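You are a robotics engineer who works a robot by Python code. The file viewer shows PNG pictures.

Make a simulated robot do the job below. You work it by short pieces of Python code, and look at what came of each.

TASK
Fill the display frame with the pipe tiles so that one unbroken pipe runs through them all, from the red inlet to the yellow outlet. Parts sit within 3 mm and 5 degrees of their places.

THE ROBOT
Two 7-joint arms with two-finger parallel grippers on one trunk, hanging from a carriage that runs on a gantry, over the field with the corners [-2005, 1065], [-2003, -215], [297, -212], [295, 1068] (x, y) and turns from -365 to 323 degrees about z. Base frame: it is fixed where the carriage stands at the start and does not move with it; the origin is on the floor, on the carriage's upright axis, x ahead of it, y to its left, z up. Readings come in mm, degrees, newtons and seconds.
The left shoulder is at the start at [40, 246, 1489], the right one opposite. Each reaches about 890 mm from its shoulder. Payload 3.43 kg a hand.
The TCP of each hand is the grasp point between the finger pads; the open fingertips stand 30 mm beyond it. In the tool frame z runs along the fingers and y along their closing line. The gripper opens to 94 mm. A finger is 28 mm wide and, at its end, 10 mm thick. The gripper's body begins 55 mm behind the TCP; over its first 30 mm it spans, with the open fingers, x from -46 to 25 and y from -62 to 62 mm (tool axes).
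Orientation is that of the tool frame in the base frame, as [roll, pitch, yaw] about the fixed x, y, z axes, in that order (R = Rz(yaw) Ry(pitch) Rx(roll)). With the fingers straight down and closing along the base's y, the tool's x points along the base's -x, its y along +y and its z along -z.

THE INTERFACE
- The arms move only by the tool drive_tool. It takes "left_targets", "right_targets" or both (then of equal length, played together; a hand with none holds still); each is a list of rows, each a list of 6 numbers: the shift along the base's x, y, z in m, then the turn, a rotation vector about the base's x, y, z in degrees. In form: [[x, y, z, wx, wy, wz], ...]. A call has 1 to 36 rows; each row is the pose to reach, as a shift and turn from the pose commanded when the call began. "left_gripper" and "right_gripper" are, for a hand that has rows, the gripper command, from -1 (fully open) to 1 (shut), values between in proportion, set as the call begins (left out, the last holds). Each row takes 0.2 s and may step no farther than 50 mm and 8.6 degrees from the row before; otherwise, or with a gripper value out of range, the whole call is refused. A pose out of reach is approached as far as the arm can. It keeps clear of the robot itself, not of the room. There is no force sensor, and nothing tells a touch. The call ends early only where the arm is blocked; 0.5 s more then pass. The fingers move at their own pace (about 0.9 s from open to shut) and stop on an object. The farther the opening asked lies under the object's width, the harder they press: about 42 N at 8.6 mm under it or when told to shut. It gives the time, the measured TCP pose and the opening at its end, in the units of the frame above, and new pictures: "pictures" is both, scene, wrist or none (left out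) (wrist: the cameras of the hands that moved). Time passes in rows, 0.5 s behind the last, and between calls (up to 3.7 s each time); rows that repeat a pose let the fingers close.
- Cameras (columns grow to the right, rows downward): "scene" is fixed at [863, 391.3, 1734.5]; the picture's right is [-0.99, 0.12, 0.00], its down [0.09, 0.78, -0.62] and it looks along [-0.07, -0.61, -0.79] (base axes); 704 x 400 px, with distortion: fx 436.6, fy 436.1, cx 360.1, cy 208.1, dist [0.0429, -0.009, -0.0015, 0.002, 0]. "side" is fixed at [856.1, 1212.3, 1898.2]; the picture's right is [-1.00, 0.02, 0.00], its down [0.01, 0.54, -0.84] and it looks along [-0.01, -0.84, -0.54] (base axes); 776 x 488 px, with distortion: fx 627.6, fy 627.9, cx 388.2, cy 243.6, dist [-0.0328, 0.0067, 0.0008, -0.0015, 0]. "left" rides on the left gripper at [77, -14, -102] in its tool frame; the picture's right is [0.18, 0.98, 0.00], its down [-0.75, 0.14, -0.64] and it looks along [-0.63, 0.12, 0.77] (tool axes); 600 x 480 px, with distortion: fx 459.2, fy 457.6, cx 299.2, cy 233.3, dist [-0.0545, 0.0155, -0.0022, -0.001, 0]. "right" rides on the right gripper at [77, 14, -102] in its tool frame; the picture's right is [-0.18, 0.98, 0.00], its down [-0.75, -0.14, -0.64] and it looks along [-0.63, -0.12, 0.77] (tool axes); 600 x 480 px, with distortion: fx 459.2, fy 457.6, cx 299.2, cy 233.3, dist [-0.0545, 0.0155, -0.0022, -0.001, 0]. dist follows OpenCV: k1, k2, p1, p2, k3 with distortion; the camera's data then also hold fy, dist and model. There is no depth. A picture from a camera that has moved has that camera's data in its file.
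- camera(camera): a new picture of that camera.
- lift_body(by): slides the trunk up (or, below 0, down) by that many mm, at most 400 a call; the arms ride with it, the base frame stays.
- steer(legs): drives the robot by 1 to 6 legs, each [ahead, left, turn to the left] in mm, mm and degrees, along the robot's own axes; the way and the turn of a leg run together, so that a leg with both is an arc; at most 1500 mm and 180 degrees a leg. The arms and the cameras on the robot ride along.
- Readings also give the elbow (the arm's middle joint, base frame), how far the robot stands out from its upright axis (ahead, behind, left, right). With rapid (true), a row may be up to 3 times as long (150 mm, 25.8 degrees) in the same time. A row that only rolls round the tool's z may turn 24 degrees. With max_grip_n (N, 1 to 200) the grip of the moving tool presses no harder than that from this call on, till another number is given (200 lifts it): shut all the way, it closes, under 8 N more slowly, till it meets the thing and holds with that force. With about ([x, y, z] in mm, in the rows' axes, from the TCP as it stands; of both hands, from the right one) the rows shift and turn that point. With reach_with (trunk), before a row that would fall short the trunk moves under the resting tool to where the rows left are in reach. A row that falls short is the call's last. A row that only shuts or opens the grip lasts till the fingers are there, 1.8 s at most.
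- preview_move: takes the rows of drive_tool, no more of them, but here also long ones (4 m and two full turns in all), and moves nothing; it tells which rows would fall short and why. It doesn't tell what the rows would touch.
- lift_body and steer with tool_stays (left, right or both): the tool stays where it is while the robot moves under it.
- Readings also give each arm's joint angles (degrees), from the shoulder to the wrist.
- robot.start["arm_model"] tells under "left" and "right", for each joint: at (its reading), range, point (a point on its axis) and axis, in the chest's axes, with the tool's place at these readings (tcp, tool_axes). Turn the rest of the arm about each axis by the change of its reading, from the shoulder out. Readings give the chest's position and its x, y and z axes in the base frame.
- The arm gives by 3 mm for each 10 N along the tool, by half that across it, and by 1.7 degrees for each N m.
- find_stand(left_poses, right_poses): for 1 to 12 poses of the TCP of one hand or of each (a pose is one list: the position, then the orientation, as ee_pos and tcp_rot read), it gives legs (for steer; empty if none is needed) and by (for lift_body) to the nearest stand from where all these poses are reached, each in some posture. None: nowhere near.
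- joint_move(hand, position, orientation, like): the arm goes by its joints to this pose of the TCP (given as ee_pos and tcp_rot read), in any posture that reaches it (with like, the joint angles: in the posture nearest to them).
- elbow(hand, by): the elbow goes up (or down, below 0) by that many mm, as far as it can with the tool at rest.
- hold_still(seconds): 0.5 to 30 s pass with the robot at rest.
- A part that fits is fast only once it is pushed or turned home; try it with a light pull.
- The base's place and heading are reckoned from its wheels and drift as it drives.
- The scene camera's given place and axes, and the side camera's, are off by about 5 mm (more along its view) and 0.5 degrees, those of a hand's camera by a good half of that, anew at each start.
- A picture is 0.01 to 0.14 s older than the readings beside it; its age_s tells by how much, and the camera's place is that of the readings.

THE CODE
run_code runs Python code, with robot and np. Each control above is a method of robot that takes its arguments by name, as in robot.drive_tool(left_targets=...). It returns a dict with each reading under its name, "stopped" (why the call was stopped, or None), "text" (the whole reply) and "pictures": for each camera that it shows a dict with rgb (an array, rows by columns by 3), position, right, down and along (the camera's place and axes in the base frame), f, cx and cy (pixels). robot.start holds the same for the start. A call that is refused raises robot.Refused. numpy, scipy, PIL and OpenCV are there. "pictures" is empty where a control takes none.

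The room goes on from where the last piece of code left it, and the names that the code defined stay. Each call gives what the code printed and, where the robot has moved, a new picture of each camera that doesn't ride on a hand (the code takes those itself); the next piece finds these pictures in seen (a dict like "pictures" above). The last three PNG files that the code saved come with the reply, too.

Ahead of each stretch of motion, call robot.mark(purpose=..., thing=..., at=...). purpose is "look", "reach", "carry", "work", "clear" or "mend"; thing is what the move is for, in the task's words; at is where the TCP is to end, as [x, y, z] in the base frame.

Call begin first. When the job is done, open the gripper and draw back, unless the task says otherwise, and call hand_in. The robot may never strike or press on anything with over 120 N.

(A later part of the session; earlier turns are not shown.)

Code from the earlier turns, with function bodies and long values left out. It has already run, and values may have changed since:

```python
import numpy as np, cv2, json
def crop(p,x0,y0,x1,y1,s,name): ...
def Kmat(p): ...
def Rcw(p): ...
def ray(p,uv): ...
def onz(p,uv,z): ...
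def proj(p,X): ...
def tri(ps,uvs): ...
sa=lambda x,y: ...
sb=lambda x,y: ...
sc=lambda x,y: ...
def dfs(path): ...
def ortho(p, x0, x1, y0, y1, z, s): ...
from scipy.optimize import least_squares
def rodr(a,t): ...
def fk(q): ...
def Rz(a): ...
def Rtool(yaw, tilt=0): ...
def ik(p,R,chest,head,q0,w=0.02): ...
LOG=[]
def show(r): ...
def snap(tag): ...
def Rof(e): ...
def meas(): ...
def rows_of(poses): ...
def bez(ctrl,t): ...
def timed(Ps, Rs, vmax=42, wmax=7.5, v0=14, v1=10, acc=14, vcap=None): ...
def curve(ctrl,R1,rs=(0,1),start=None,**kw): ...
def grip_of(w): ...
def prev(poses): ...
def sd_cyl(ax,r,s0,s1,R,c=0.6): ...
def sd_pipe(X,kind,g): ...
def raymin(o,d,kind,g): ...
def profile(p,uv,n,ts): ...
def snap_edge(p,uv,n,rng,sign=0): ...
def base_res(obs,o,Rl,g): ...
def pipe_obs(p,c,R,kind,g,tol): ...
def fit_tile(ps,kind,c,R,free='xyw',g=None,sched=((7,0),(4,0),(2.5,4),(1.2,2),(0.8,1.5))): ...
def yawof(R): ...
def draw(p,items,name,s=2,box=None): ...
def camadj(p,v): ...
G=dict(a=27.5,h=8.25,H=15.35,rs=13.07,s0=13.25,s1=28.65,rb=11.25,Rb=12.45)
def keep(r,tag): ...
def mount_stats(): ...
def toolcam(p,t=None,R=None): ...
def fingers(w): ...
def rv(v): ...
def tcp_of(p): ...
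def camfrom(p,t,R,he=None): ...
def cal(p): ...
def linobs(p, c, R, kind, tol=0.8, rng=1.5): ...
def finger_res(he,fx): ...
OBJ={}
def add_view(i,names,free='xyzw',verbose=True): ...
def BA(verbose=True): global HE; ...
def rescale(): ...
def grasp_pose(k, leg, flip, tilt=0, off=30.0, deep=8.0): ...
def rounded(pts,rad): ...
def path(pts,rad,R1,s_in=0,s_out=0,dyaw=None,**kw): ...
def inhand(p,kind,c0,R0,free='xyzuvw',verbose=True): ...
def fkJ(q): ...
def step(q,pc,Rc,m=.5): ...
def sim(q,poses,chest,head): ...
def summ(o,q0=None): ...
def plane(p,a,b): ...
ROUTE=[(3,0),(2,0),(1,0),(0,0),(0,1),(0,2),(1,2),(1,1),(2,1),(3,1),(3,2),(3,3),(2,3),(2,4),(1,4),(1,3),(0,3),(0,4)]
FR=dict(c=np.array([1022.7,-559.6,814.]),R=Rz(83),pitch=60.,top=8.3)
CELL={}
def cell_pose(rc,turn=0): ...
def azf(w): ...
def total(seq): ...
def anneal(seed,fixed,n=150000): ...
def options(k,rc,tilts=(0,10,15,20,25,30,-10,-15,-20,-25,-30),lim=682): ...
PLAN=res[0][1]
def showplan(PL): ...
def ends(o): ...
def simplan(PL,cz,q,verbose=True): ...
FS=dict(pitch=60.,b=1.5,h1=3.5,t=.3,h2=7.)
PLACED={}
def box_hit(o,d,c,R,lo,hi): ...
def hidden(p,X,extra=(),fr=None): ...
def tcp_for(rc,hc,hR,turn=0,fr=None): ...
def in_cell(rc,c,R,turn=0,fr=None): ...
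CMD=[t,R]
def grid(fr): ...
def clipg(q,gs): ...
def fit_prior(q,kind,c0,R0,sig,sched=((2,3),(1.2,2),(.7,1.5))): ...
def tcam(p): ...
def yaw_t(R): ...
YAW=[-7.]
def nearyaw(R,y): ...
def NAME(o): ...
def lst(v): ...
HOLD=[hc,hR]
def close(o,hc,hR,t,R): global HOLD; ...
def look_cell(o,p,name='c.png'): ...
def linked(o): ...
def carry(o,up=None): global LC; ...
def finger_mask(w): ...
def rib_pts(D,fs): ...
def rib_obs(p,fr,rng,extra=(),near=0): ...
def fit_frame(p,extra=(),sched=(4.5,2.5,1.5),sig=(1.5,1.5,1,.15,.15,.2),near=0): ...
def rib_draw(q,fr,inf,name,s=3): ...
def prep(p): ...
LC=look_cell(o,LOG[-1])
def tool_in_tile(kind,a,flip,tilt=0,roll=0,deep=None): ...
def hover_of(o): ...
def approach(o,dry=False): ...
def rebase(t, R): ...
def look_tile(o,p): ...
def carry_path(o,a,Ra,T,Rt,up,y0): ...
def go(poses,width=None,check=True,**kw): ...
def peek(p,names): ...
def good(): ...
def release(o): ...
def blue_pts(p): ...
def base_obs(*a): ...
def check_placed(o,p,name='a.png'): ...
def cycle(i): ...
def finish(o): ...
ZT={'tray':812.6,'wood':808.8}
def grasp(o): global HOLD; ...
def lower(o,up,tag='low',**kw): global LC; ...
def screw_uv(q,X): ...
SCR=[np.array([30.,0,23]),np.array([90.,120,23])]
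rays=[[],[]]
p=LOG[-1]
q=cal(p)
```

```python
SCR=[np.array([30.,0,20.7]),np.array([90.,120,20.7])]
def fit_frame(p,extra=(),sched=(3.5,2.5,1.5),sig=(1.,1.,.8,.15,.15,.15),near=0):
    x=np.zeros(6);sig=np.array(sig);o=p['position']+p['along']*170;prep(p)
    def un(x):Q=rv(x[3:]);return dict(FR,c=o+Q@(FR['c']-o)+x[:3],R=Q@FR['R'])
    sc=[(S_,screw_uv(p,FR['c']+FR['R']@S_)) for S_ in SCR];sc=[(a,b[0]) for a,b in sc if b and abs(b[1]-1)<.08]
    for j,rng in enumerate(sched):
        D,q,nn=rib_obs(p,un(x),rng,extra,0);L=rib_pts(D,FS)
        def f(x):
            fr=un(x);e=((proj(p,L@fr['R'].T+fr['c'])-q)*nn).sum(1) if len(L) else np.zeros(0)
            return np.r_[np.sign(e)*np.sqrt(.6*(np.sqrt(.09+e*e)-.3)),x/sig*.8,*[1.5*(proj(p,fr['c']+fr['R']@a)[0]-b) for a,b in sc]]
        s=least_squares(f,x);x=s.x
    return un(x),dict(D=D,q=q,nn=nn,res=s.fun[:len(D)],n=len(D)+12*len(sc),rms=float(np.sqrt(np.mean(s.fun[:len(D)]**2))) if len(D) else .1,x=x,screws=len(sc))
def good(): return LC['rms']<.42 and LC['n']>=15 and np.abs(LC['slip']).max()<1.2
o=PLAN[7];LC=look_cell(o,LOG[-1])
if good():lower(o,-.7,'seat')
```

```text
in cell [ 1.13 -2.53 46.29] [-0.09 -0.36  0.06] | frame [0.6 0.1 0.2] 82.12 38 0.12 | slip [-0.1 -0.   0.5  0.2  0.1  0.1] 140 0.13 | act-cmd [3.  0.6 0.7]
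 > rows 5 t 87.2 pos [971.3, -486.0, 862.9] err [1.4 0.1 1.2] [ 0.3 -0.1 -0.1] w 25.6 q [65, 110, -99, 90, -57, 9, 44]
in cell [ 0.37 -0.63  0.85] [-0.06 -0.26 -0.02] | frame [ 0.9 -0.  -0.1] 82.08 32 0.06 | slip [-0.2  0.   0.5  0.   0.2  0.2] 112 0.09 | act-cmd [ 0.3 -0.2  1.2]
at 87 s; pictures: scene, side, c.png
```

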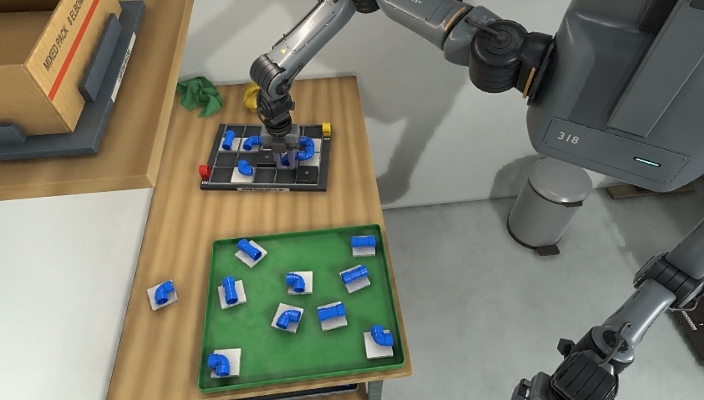

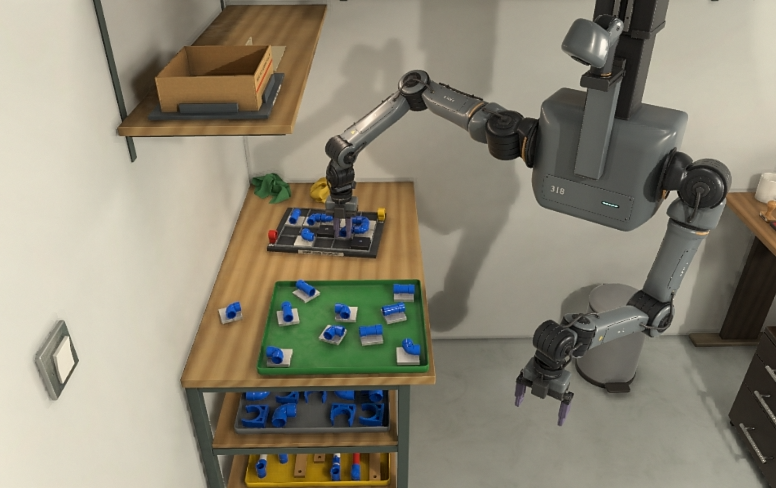

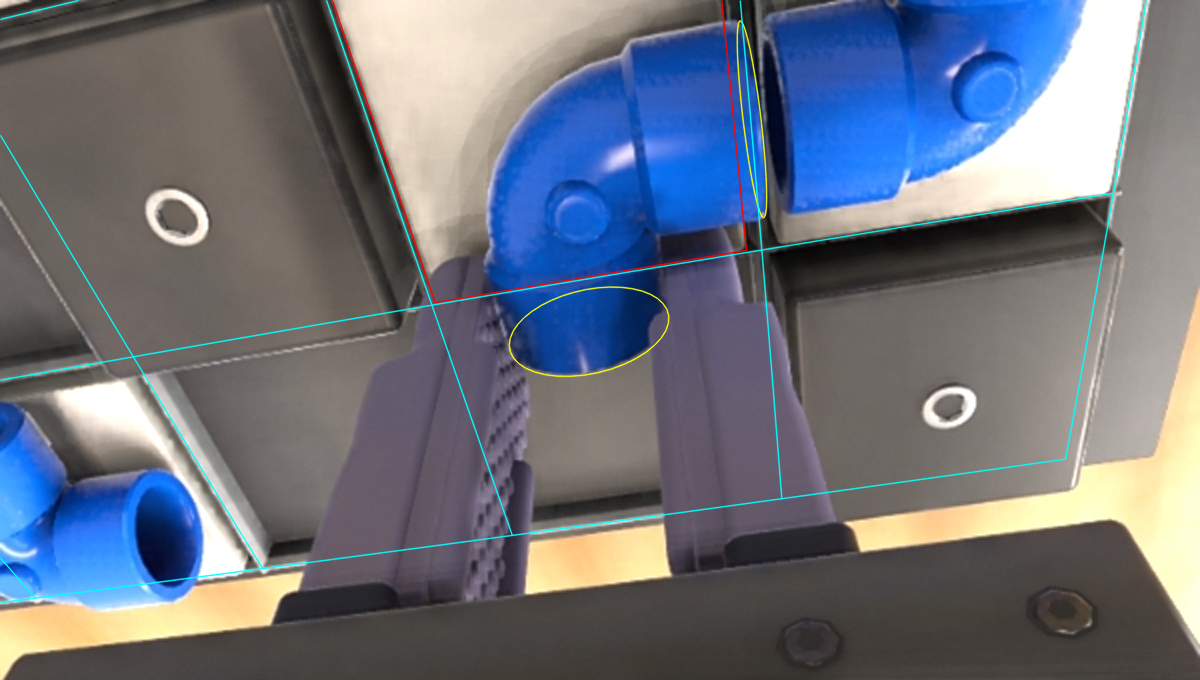

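```python
cycle(8)
```

```text
> rows 1 t 88.2 pos [968.9, -486.1, 862.7] err [-1. -0.  1.] [ 0.3 -0.1 -0.1] w 36.9 q [65, 110, -99, 90, -56, 9, 44]
released: in cell [ 0.59 -0.67  0.21] [-0.01  0.25 -0.19] n 140 0.11 frame [-0.2  0.2  0.2] 23 0.09
whole: every row is in reach
 > rows 16 t 91.8 pos [784.1, 11.8, 895.6] err [-1.9 -1.7 -0.8] [ 0.1 -0.3  0. ] w 36.9 q [96, 48, -113, 104, -70, -1, 110]
E12 seen [785.6  44.  812.6] 179.8 moved [-0.4 -0.2 -0.3] 173 0.11
act-cmd [-2.6 -1.5 -1.2]
 > rows 3 t 92.7 pos [785.7, 13.7, 850.0] err [ 0.2  0.4 -0.1] [ 0.2 -0.3  0.1] w 36.9 q [90, 46, -114, 100, -66, -4, 108]
tool off in tile (along sleeve, across, up) [-0.15 -0.02 -0.24] moved [-0.1 -0.2  0.2  0.1  0.1  0. ] 140 0.12 act-cmd [-0.1 -0.1 -0.1]
 > rows 1 t 93.7 pos [785.5, 13.7, 849.9] err [ 0.   0.4 -0.2] [ 0.2 -0.3  0.1] w 25.6 q [90, 46, -114, 100, -66, -4, 108]
held [-30.41   0.18  37.21] vs expected [ 0.05  0.06 -0.12 -0.06 -0.04  0.14] 89 0.09
 > rows 16 t 97.3 pos [1004.0, -459.3, 908.7] err [1.  1.8 1.7] [-0.1 -0.3  0.1] w 25.6 q [65, 107, -89, 85, -68, 9, -48]
in cell [ 0.92 -0.96 46.91] [-0.3   0.01  0.06] | frame [-0.3  0.2  0.1] 82.06 24 0.17 | slip [ 0.1  0.1  0.   0.  -0.1 -0. ] 72 0.1 | act-cmd [0.7 1.1 1.2]
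 > rows 5 t 98.8 pos [1003.9, -460.2, 863.9] err [0.9 0.2 3.4] [-0.3 -0.2 -0. ] w 25.6 q [63, 104, -95, 83, -59, 10, -46]
in cell [ 0.38 -0.57  1.13] [-0.19  0.15 -0.  ] | frame [-0.1 -0.3  0.7] 82.04 24 0.12 | slip [ 0.1  0.  -0.4  0.1 -0.3 -0. ] 63 0.11 | act-cmd [ 0.4 -0.5  2.4]
at 99 s; pictures: scene, side, a.png, b.png, c.png
```

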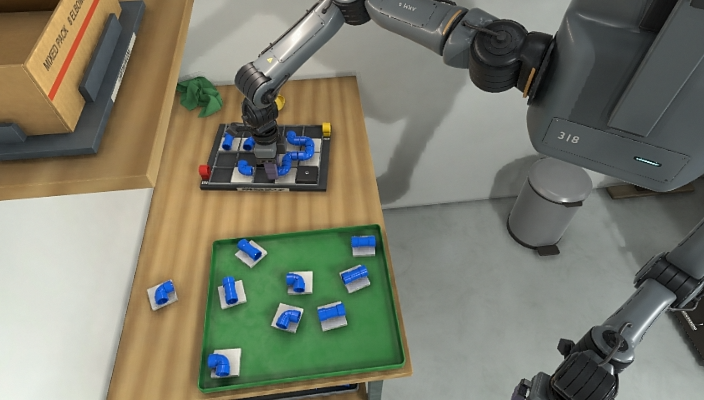

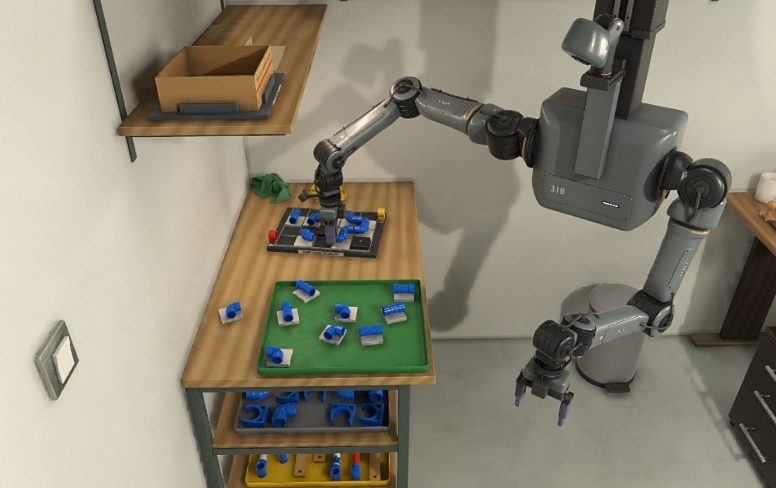

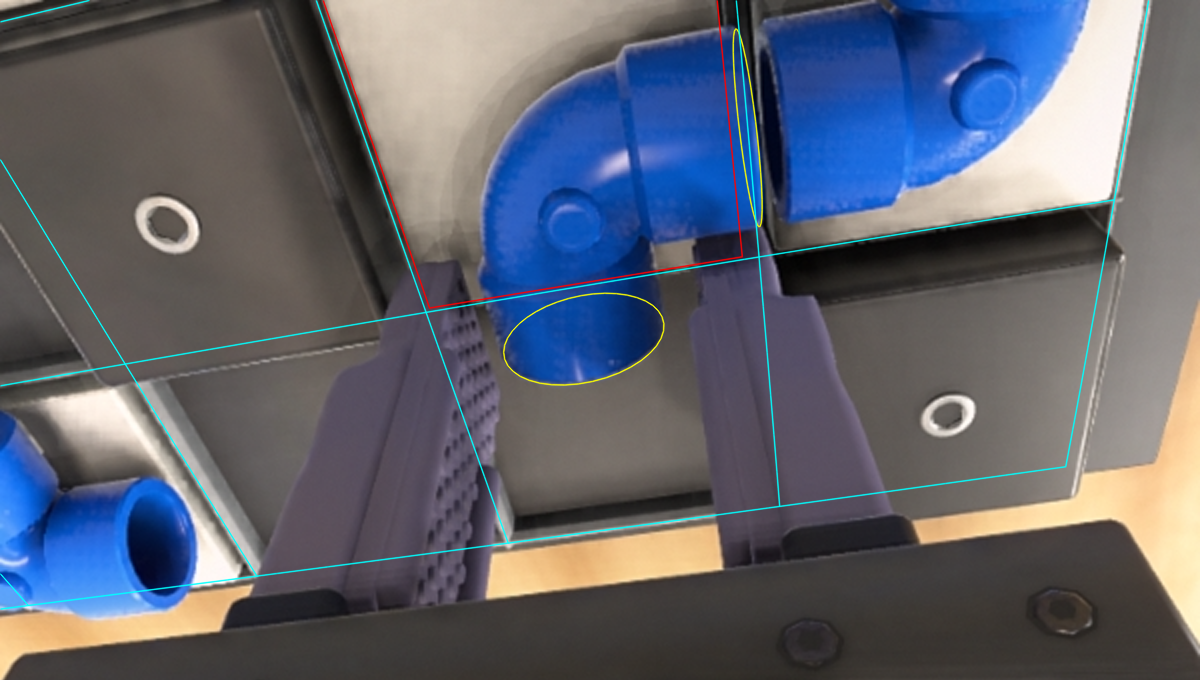

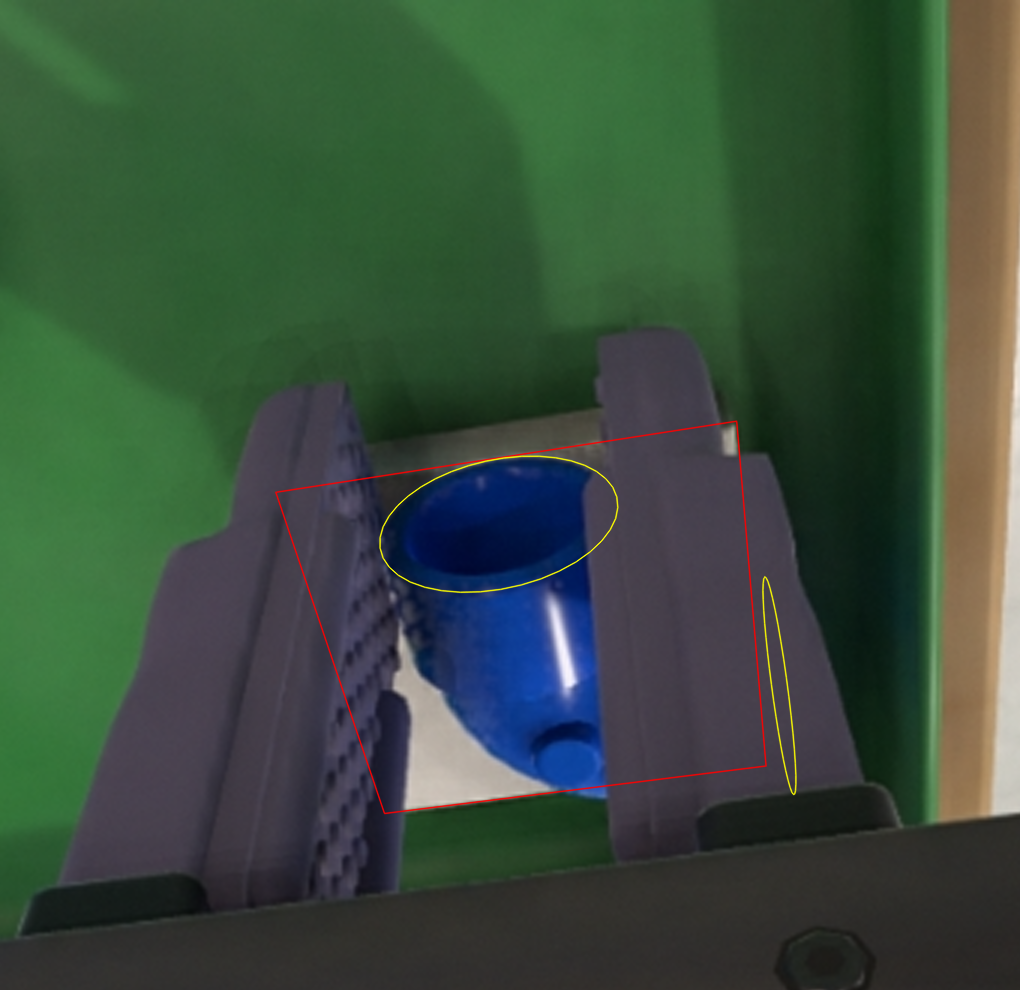

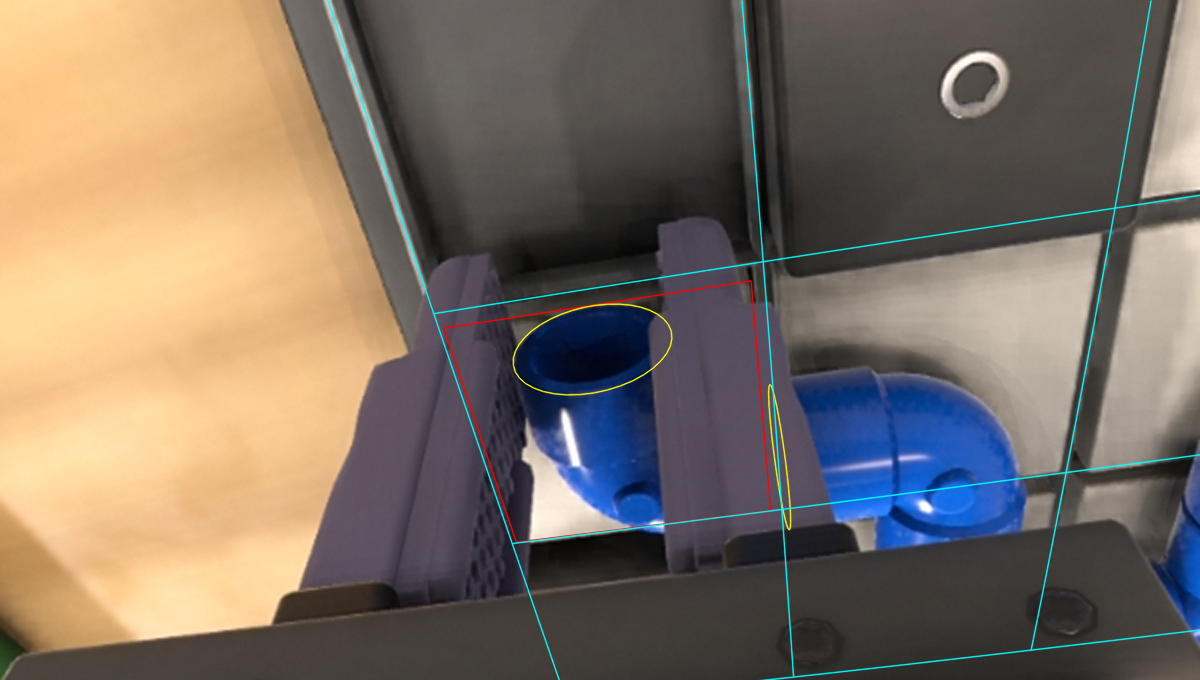

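```python
def aim(o):
    i=ROUTE.index(o['cell']);f=[(3,-1)]+ROUTE+[(0,5)];lo=np.array([-2.1,-2.1]);hi=np.array([2.1,2.1]);has=np.zeros((2,2),bool)
    for nb in(f[i],f[i+2]):
        dv=np.array(nb)-o['cell'];ax=int(np.abs(dv).argmax())
        if nb in PLACED:off=in_cell(nb,*PLACED[nb][1:])[0][ax]
        elif nb not in CELL:off=0
        else:continue
        if dv[ax]>0:hi[ax]=2.1+off;has[ax,1]=1
        else:lo[ax]=-2.1+off;has[ax,0]=1
    lo[~has[:,0]]=-2.7;hi[~has[:,1]]=2.7
    return np.clip((lo+hi)/2,-.5,.5),has.all(1).any()
def lower(o,up,tag='low',**kw):
    global LC
    rebase(LC['t'],LC['R']);T,Rt=tcp_for(o['cell'],*HOLD,o['turn'],LC['fr']);h=LC['d'][2];am,_=aim(o)
    if np.abs(LC['w']).max()<.8:
        d=LC['d'].copy();d[:2]-=am;d[:2]-=np.clip(.3*d[:2],-.4,.4);Rt=CMD[1];T=CMD[0]-LC['fr']['R']@d
    else: CMD[1]=LC['R']
    tgt=T+[0,0,up]
    if h-up<20: ps=[(T+[0,0,up+(h-up)*.42],Rt),(tgt,Rt)]
    else: ps=curve([T+[0,0,h-1],T+[0,0,h-2],T+[0,0,h-5],tgt],Rt,rs=(0,.5),vmax=16,v0=4,v1=4,acc=6)
    r=go(ps,pictures='wrist')
    if not r:return False
    LC=look_cell(o,keep(r,tag+'%d%d'%o['cell']));return not r['stopped']
def finish(o):
    if grasp(o) and carry(o,45 if linked(o) else 26):
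        print('aim',aim(o))
        if good() and np.abs(LC['d'][:2]).max()<3.8: lower(o,-1.,'seat')
cycle(9)
```

```text
> rows 1 t 99.7 pos [1005.1, -460.4, 859.7] err [ 2.1  0.  -0.8] [-0.3 -0.1 -0. ] w 36.7 q [63, 104, -96, 83, -59, 10, -46]
released: in cell [ 0.5  -0.44  1.  ] [0.34 0.27 0.15] n 96 0.12 frame [ 0.3 -0.6 -0.3] 22 0.14
whole: every row is in reach
 > rows 14 t 102.9 pos [868.5, -32.4, 897.2] err [2.2 1.2 0.8] [-0.3 -0.1 -0.2] w 36.7 q [90, 58, -104, 97, -76, -2, -5]
S6 seen [879.4 -31.6 812.4] 8.6 moved [ 0.2  0.  -0.5] 198 0.14
act-cmd [2.  0.1 0.6]
  also S5 [ 818.6 -118.9  812.4] 18.1 moved [-0.5  0.1 -0. ] 155 0.12
 > rows 3 t 104.0 pos [866.6, -33.7, 848.3] err [ 0.1 -0.1 -1.6] [-0.3  0.1  0.1] w 36.7 q [84, 56, -106, 93, -70, -4, -7]
tool off in tile (along sleeve, across, up) [-0.1   0.55 -1.42] moved [-0.5  0.1  0.3 -0.1  0.1 -0.1] 223 0.12 act-cmd [-0.3 -0.4 -0.9]
 > rows 1 t 104.7 pos [867.5, -33.5, 849.0] err [ 1.   0.1 -0.9] [-0.3  0.1  0.1] w 25.5 q [84, 56, -106, 94, -70, -4, -7]
held [13.1  -0.12 36.73] vs expected [ 0.24 -0.07  0.64 -0.04 -0.06 -0.07] 195 0.11
 > rows 14 t 108.0 pos [1018.0, -463.7, 905.4] err [-1.2 -0.5 -0.1] [ 0.2 -0.1 -0. ] w 25.5 q [67, 105, -90, 81, -69, 9, -50]
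in cell [-1.26  2.89 44.32] [-0.02 -0.19  0.03] | frame [-0.1  0.1 -0.3] 82.06 14 0.17 | slip [ 0.   0.1 -0.2  0.1 -0.  -0.1] 202 0.13 | act-cmd [-3.1 -0.9 -1. ]
aim (array([ 0.        , -0.34492295]), np.True_)
at 108 s; pictures: scene, side, a.png, b.png, c.png
```

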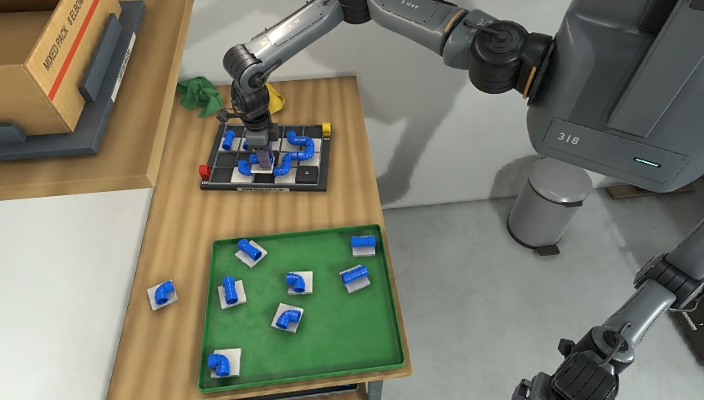

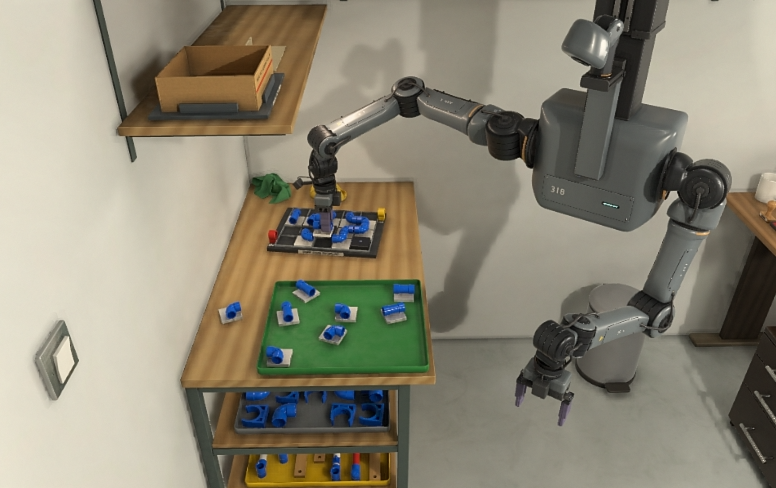

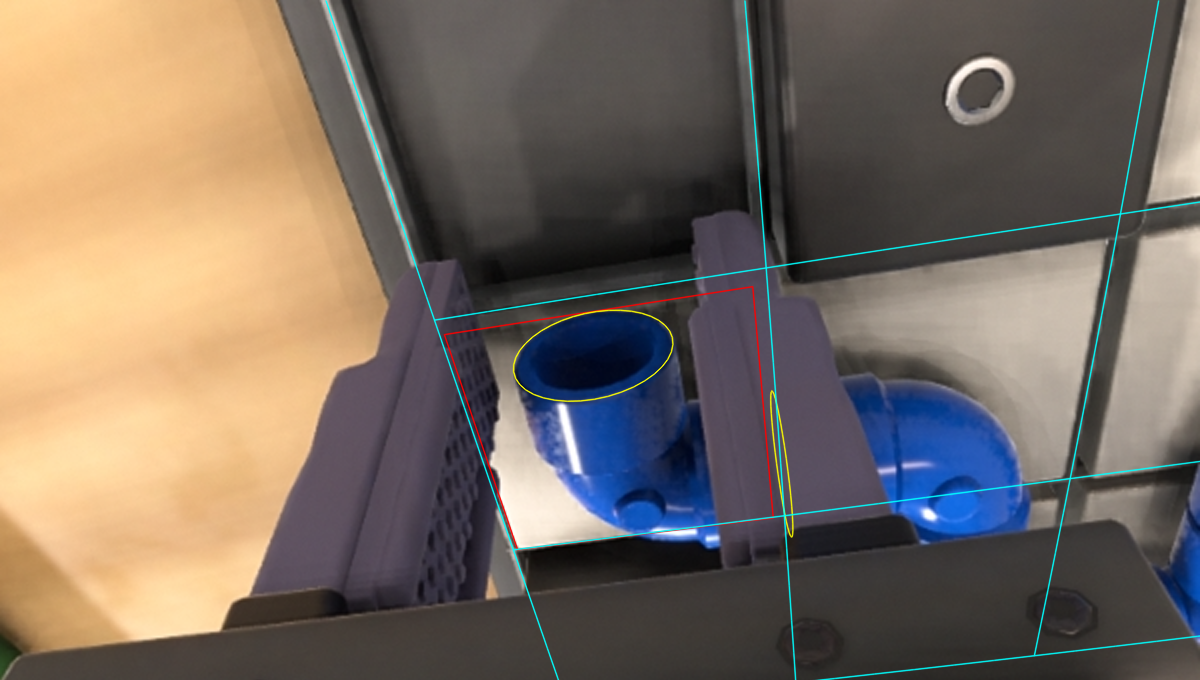

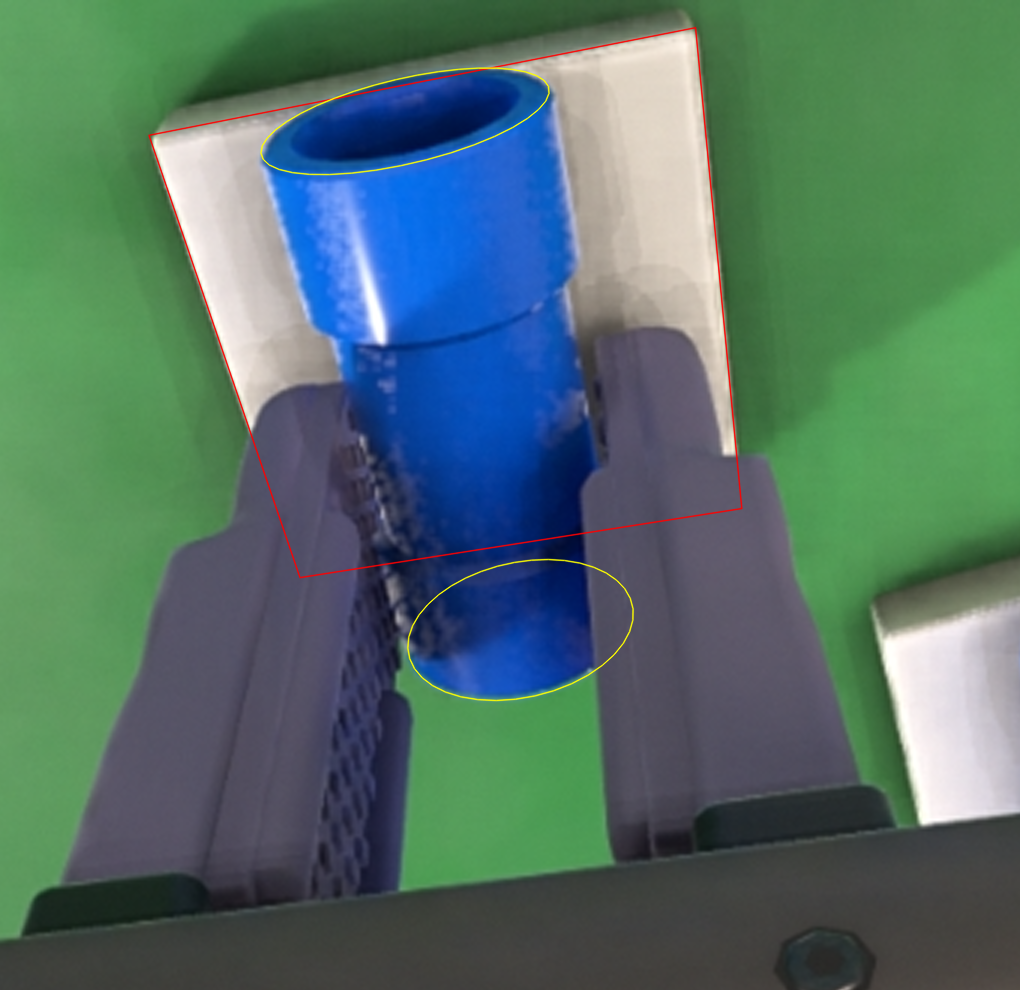

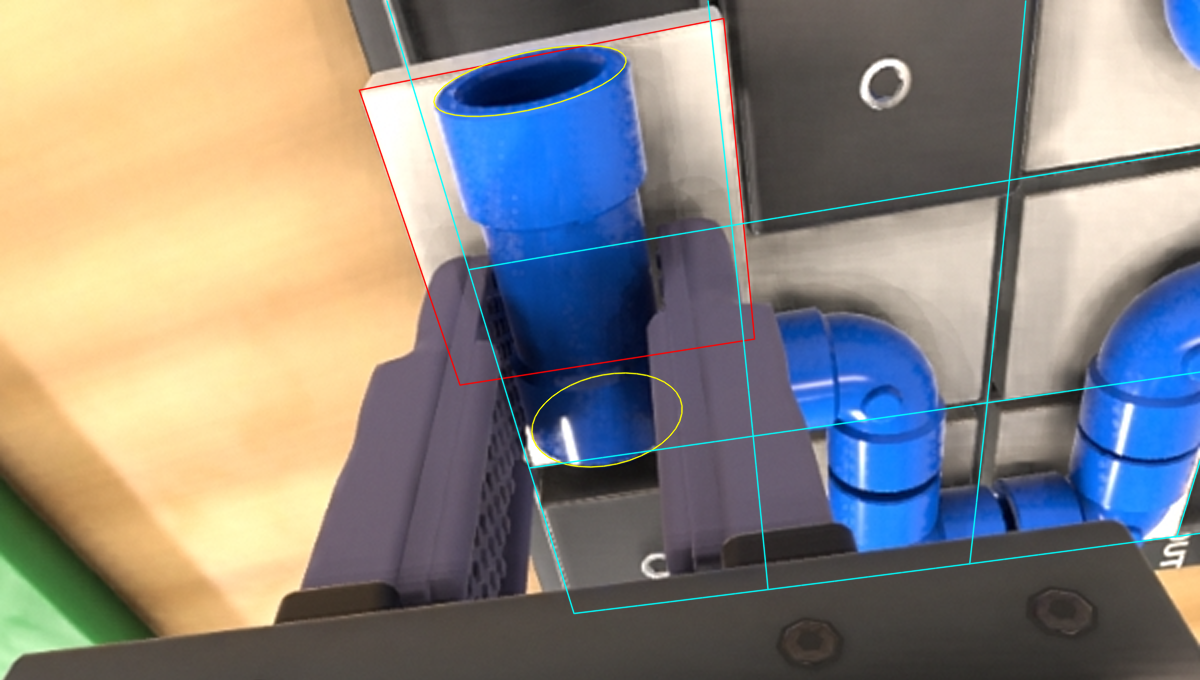

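```python
def good(): return LC['rms']<.42 and LC['n']>=12 and np.abs(LC['slip']).max()<1.2
def setdown(o):
    am,both=aim(o)
    if not good() or np.abs(LC['d'][:2]).max()>4.2:print('CHECK');return
    if both and np.abs(LC['d'][:2]-am).max()>1.8:
        T=CMD[0]
        if not lower(o,30.,'mid') or not good() or np.abs(LC['d'][:2]-am).max()>1.8:print('CHECK');return
    lower(o,-1.,'seat')
def lower(o,up,tag='low',**kw):
    global LC
    rebase(LC['t'],LC['R']);T,Rt=tcp_for(o['cell'],*HOLD,o['turn'],LC['fr']);h=LC['d'][2];am,_=aim(o)
    if np.abs(LC['w']).max()<.8:
        d=LC['d'].copy();d[:2]-=am;d[:2]-=np.clip(.3*d[:2],-.4,.4);Rt=CMD[1];T=CMD[0]-LC['fr']['R']@d
    else: CMD[1]=LC['R']
    tgt=T+[0,0,up]
    if h-up<20: ps=[(T+[0,0,h-(h-up)*.3],Rt),(tgt,Rt)]
    else: ps=curve([T+[0,0,h-1],T+[0,0,h-2],T+[0,0,h-5],tgt],Rt,rs=(0,.5),vmax=16,v0=4,v1=4,acc=6)
    r=go(ps,pictures='wrist')
    if not r:return False
    LC=look_cell(o,keep(r,tag+'%d%d'%o['cell']));return not r['stopped']
def finish(o):
    if grasp(o) and carry(o,45 if linked(o) else 26):print('aim',aim(o));setdown(o)
setdown(PLAN[9])
```

```text
> rows 2 t 108.8 pos [1019.2, -462.5, 890.0] err [ 0.3  1.2 -0.2] [ 0.2  0.  -0. ] w 25.5 q [67, 104, -92, 79, -67, 10, -50]
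in cell [ 0.7  -0.15 29.6 ] [ 0.04 -0.22 -0.02] | frame [-0.3  0.1 -0.1] 82.1 14 0.13 | slip [-0.1  0.1  0.1  0.1 -0.1 -0. ] 176 0.14 | act-cmd [ 0.2  1.  -0.2]
 > rows 4 t 109.9 pos [1020.9, -462.8, 862.2] err [1.7 0.3 2.7] [ 0.1  0.  -0. ] w 25.5 q [65, 101, -96, 77, -61, 11, -48]
in cell [ 0.59 -1.14  1.35] [ 0.1  -0.09  0.04] | frame [ 0.2 -0.6  0. ] 82.07 12 0.1 | slip [-0.1 -0.1  0.5  0.2  0.1 -0. ] 133 0.18 | act-cmd [ 1.4 -0.3  2.5]
at 110 s; pictures: scene, side, c.png
```

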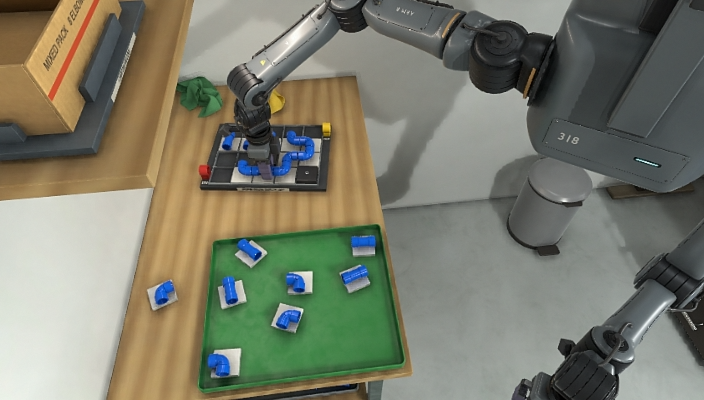

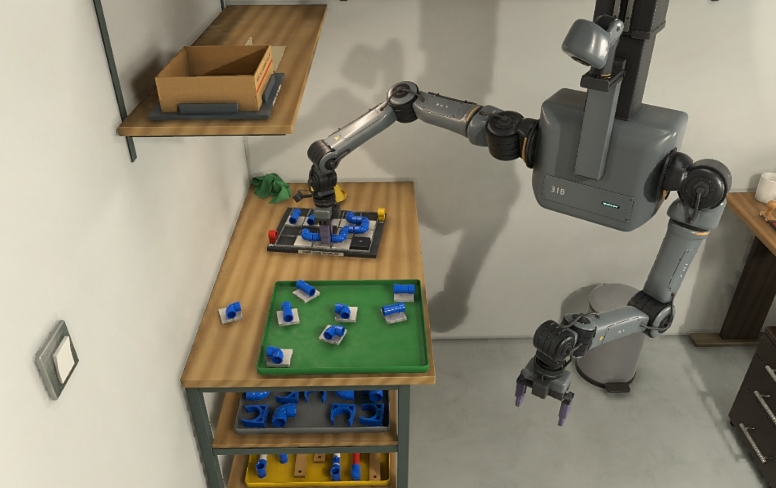

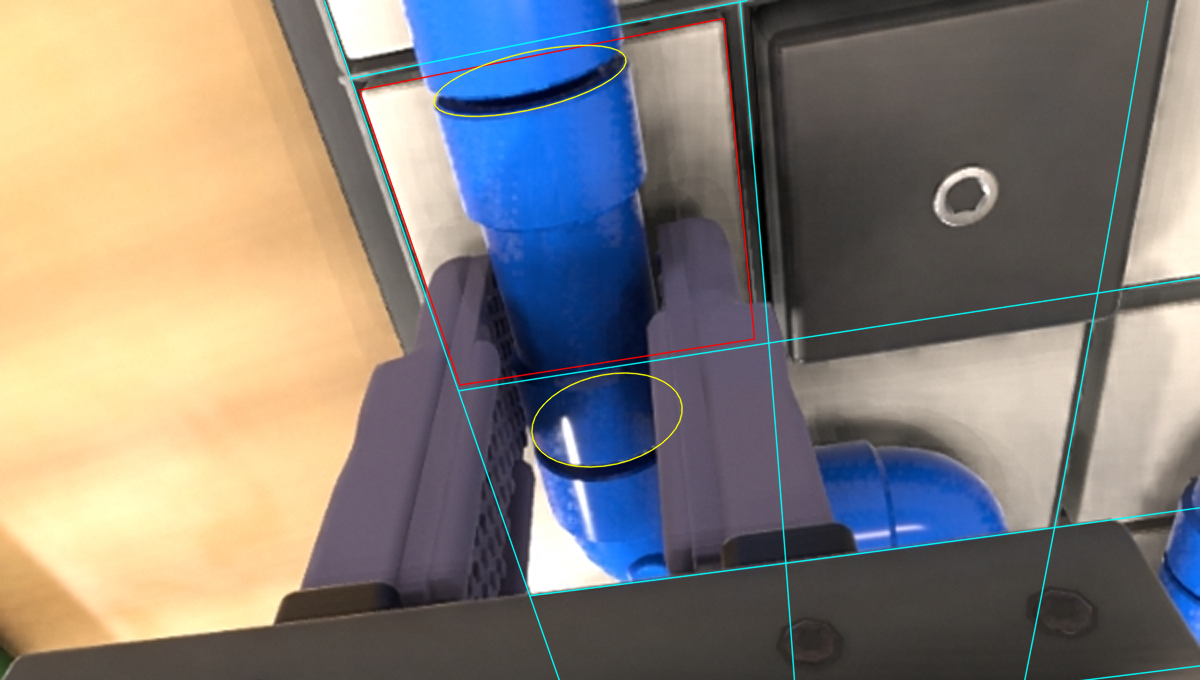

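```python
cycle(10)
```

```text
> rows 1 t 110.9 pos [1021.4, -462.8, 860.5] err [2.2 0.3 1. ] [-0.1 -0.4 -0. ] w 36.8 q [65, 101, -96, 78, -61, 10, -48]
released: in cell [ 0.41 -0.17 -0.09] [ 0.18  0.06 -0.08] n 150 0.15 frame [ 0.  0. -0.] 12 0.1
whole: every row is in reach
 > rows 11 t 113.5 pos [979.0, -124.6, 896.7] err [2.1 1.1 0.3] [ 0.2 -0.  -0.5] w 36.8 q [77, 69, -87, 83, -80, -3, -17]
E6 seen [ 947.  -123.6  813.2] -4.1 moved [ 0.8 -0.2  0.3] 163 0.13
act-cmd [ 1.2 -0.   0.1]
  also E7 [978.7 -39.4 812.5] 68.0 moved [ 0.6  0.  -0.4] 212 0.14
 > rows 3 t 114.5 pos [979.0, -126.7, 851.4] err [ 1.3 -0.9  0.7] [ 0.2  0.1 -0.1] w 36.8 q [74, 68, -91, 80, -73, -3, -19]
tool off in tile (along sleeve, across, up) [ 0.61 -0.53  0.24] moved [-0.2  0.1  0.6  0.   0.1  0.2] 112 0.14 act-cmd [ 0.4 -0.4  0.2]
 > rows 1 t 115.5 pos [979.2, -126.3, 851.5] err [ 1.5 -0.5  0.8] [ 0.3  0.1 -0.1] w 25.7 q [74, 68, -91, 80, -73, -3, -19]
held [-31.32   0.11  37.34] vs expected [-0.04  0.04 -0.41  0.07 -0.03 -0.05] 67 0.13
 > rows 16 t 119.1 pos [1038.9, -647.6, 906.0] err [ 0.5  0.1 -0.2] [-0.2 -0.2  0.3] w 25.7 q [58, 102, -100, 47, -61, 32, -74]
in cell [ 0.    0.25 44.53] [-0.17  0.16  0.27] | frame [ 0.4 -0.2 -0.2] 82.08 36 0.14 | slip [ 0.5 -0.   0.5 -0.1  0.1  0.1] 56 0.18 | act-cmd [ 0.   0.1 -0.6]
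aim (array([-0.29549471,  0.        ]), np.False_)
 > rows 5 t 120.5 pos [1038.5, -647.3, 863.6] err [-0.1  0.5  3.6] [ 0.1 -0.  -0. ] w 25.7 q [60, 98, -113, 46, -49, 37, -66]
in cell [ 0.03 -0.08  2.  ] [ 0.02 -0.14  0.07] | frame [0.  0.1 0.3] 82.07 21 0.07 | slip [ 0.1 -0.1  0.  -0.   0.   0. ] 54 0.11 | act-cmd [-0.1  0.1  3.4]
at 120 s; pictures: scene, side, a.png, b.png, c.png
```

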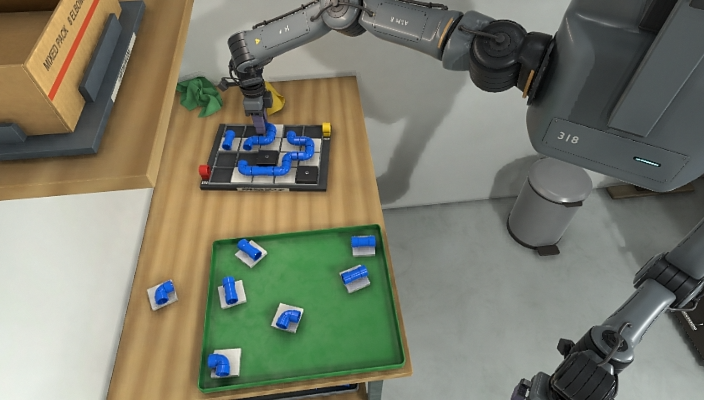

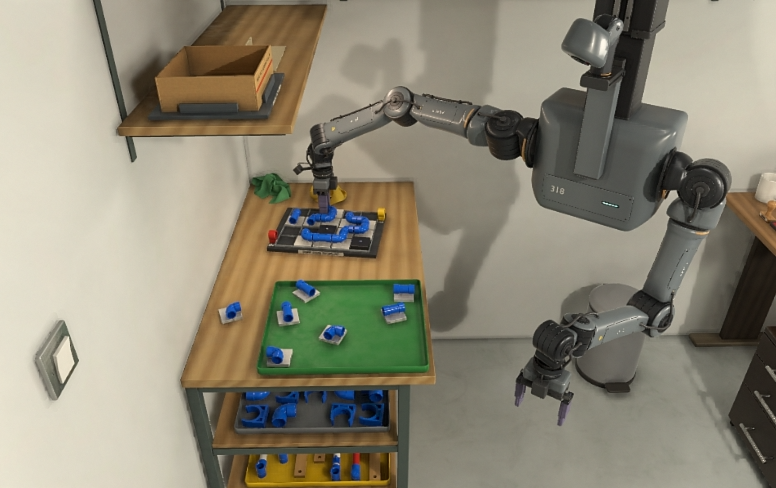

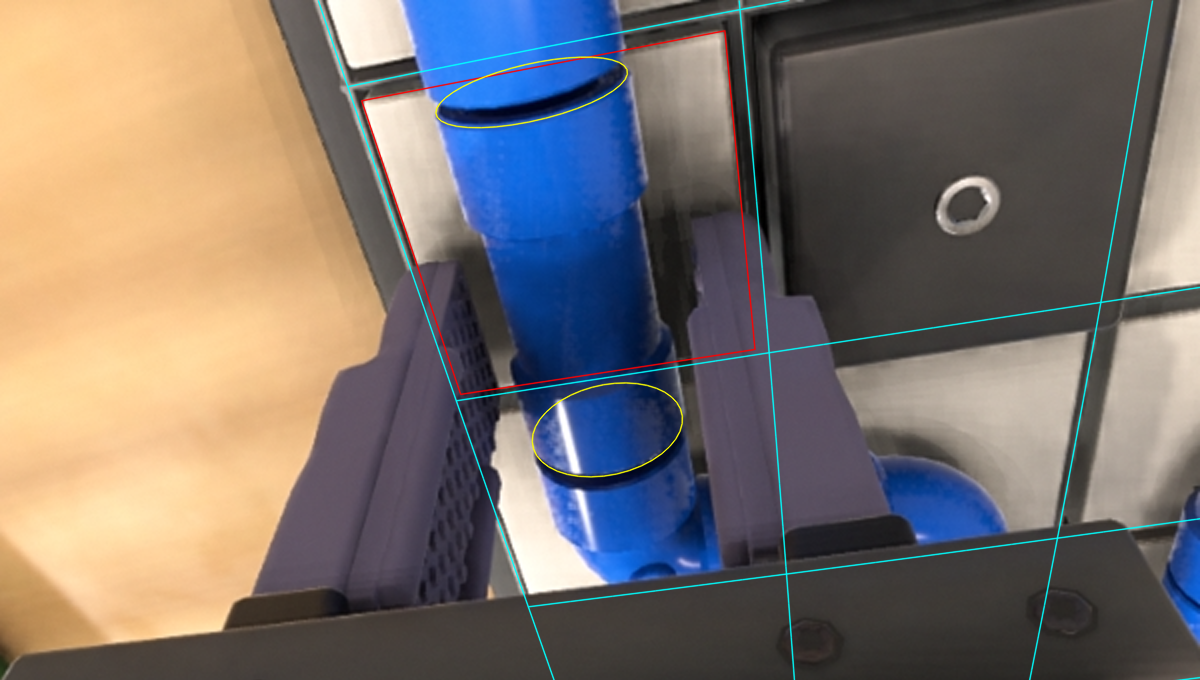

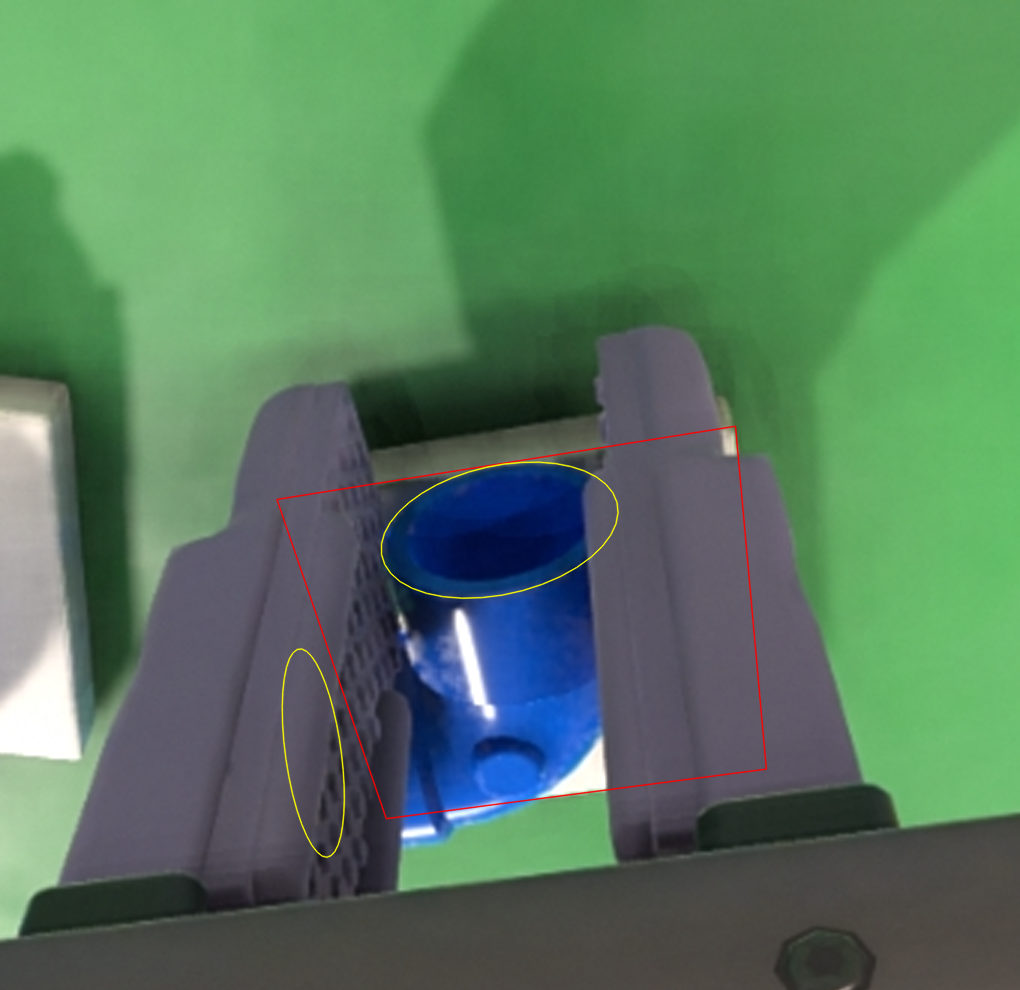

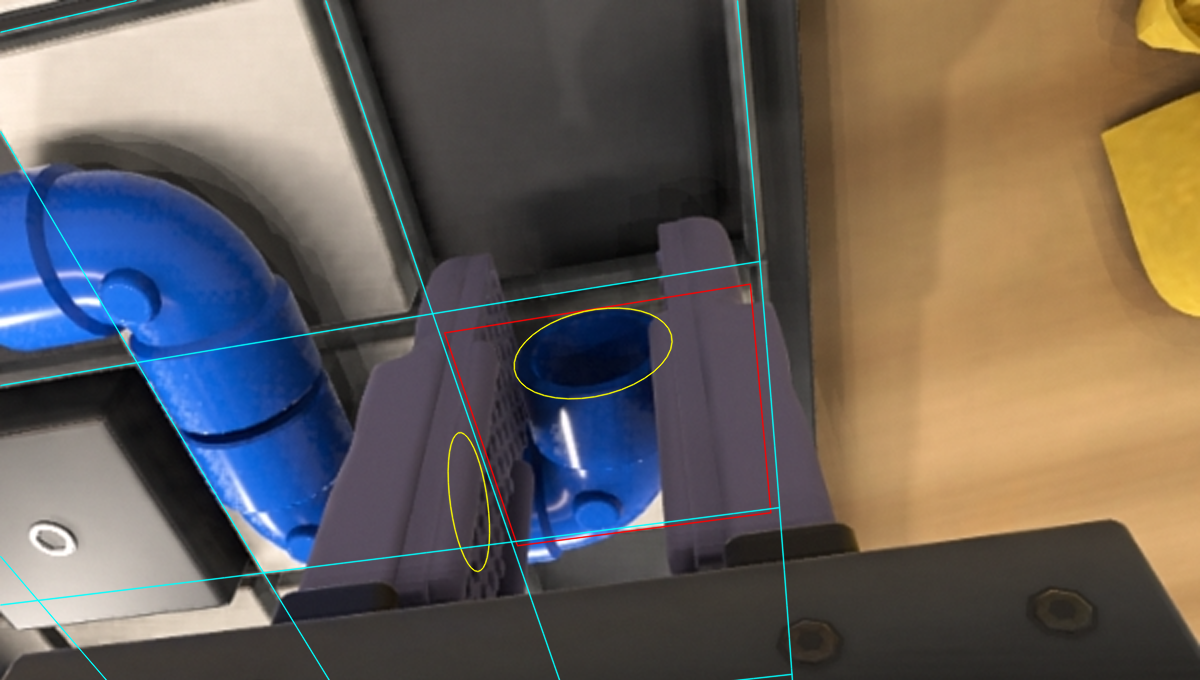

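```python
def tool_in_tile(kind,a,flip,tilt=0,roll=0,deep=None):
    Rt=Rz(a+(0 if flip else 180))@rodr([1,0,0],np.radians(roll))@Rtool(0,tilt)
    off=13. if kind=='S' else (30.7-abs(tilt)/60)/np.cos(np.radians(tilt))
    if deep is None:deep=8.-abs(roll)/8+(abs(tilt)/7.5 if (tilt>0)!=(flip>0) else 0)
    return Rz(a)@np.array([off,0,0])+[0,0,G['H']]-Rt[:,2]*(30-deep),Rt
OBJ['E5'][0]=np.array([1261.5,-132,808.8])
if release(PLAN[10]): approach(PLAN[11])
```

```text
> rows 1 t 121.3 pos [1039.4, -648.6, 861.2] err [ 0.8 -0.8  1.2] [-0.4 -0.   0.1] w 37.0 q [60, 98, -113, 47, -49, 36, -66]
released: in cell [-1.21 -0.19  0.81] [ 0.08 -0.16  0.34] n 96 0.12 frame [-0.  -0.1  0. ] 5 0.06
whole: every row is in reach
 > rows 16 t 125.0 pos [1200.1, -158.0, 881.3] err [ 0.6 -0.9  1.6] [ 0.  -0.1 -0.2] w 37.0 q [71, 67, -87, 52, -45, -6, -72]
E5 seen [1265.  -134.3  807.4] 111.8 moved [ 3.5 -2.3 -1.4] 142 0.13
act-cmd [ 0.2 -1.4  0.9]
at 125 s; pictures: scene, side, a.png, b.png
```

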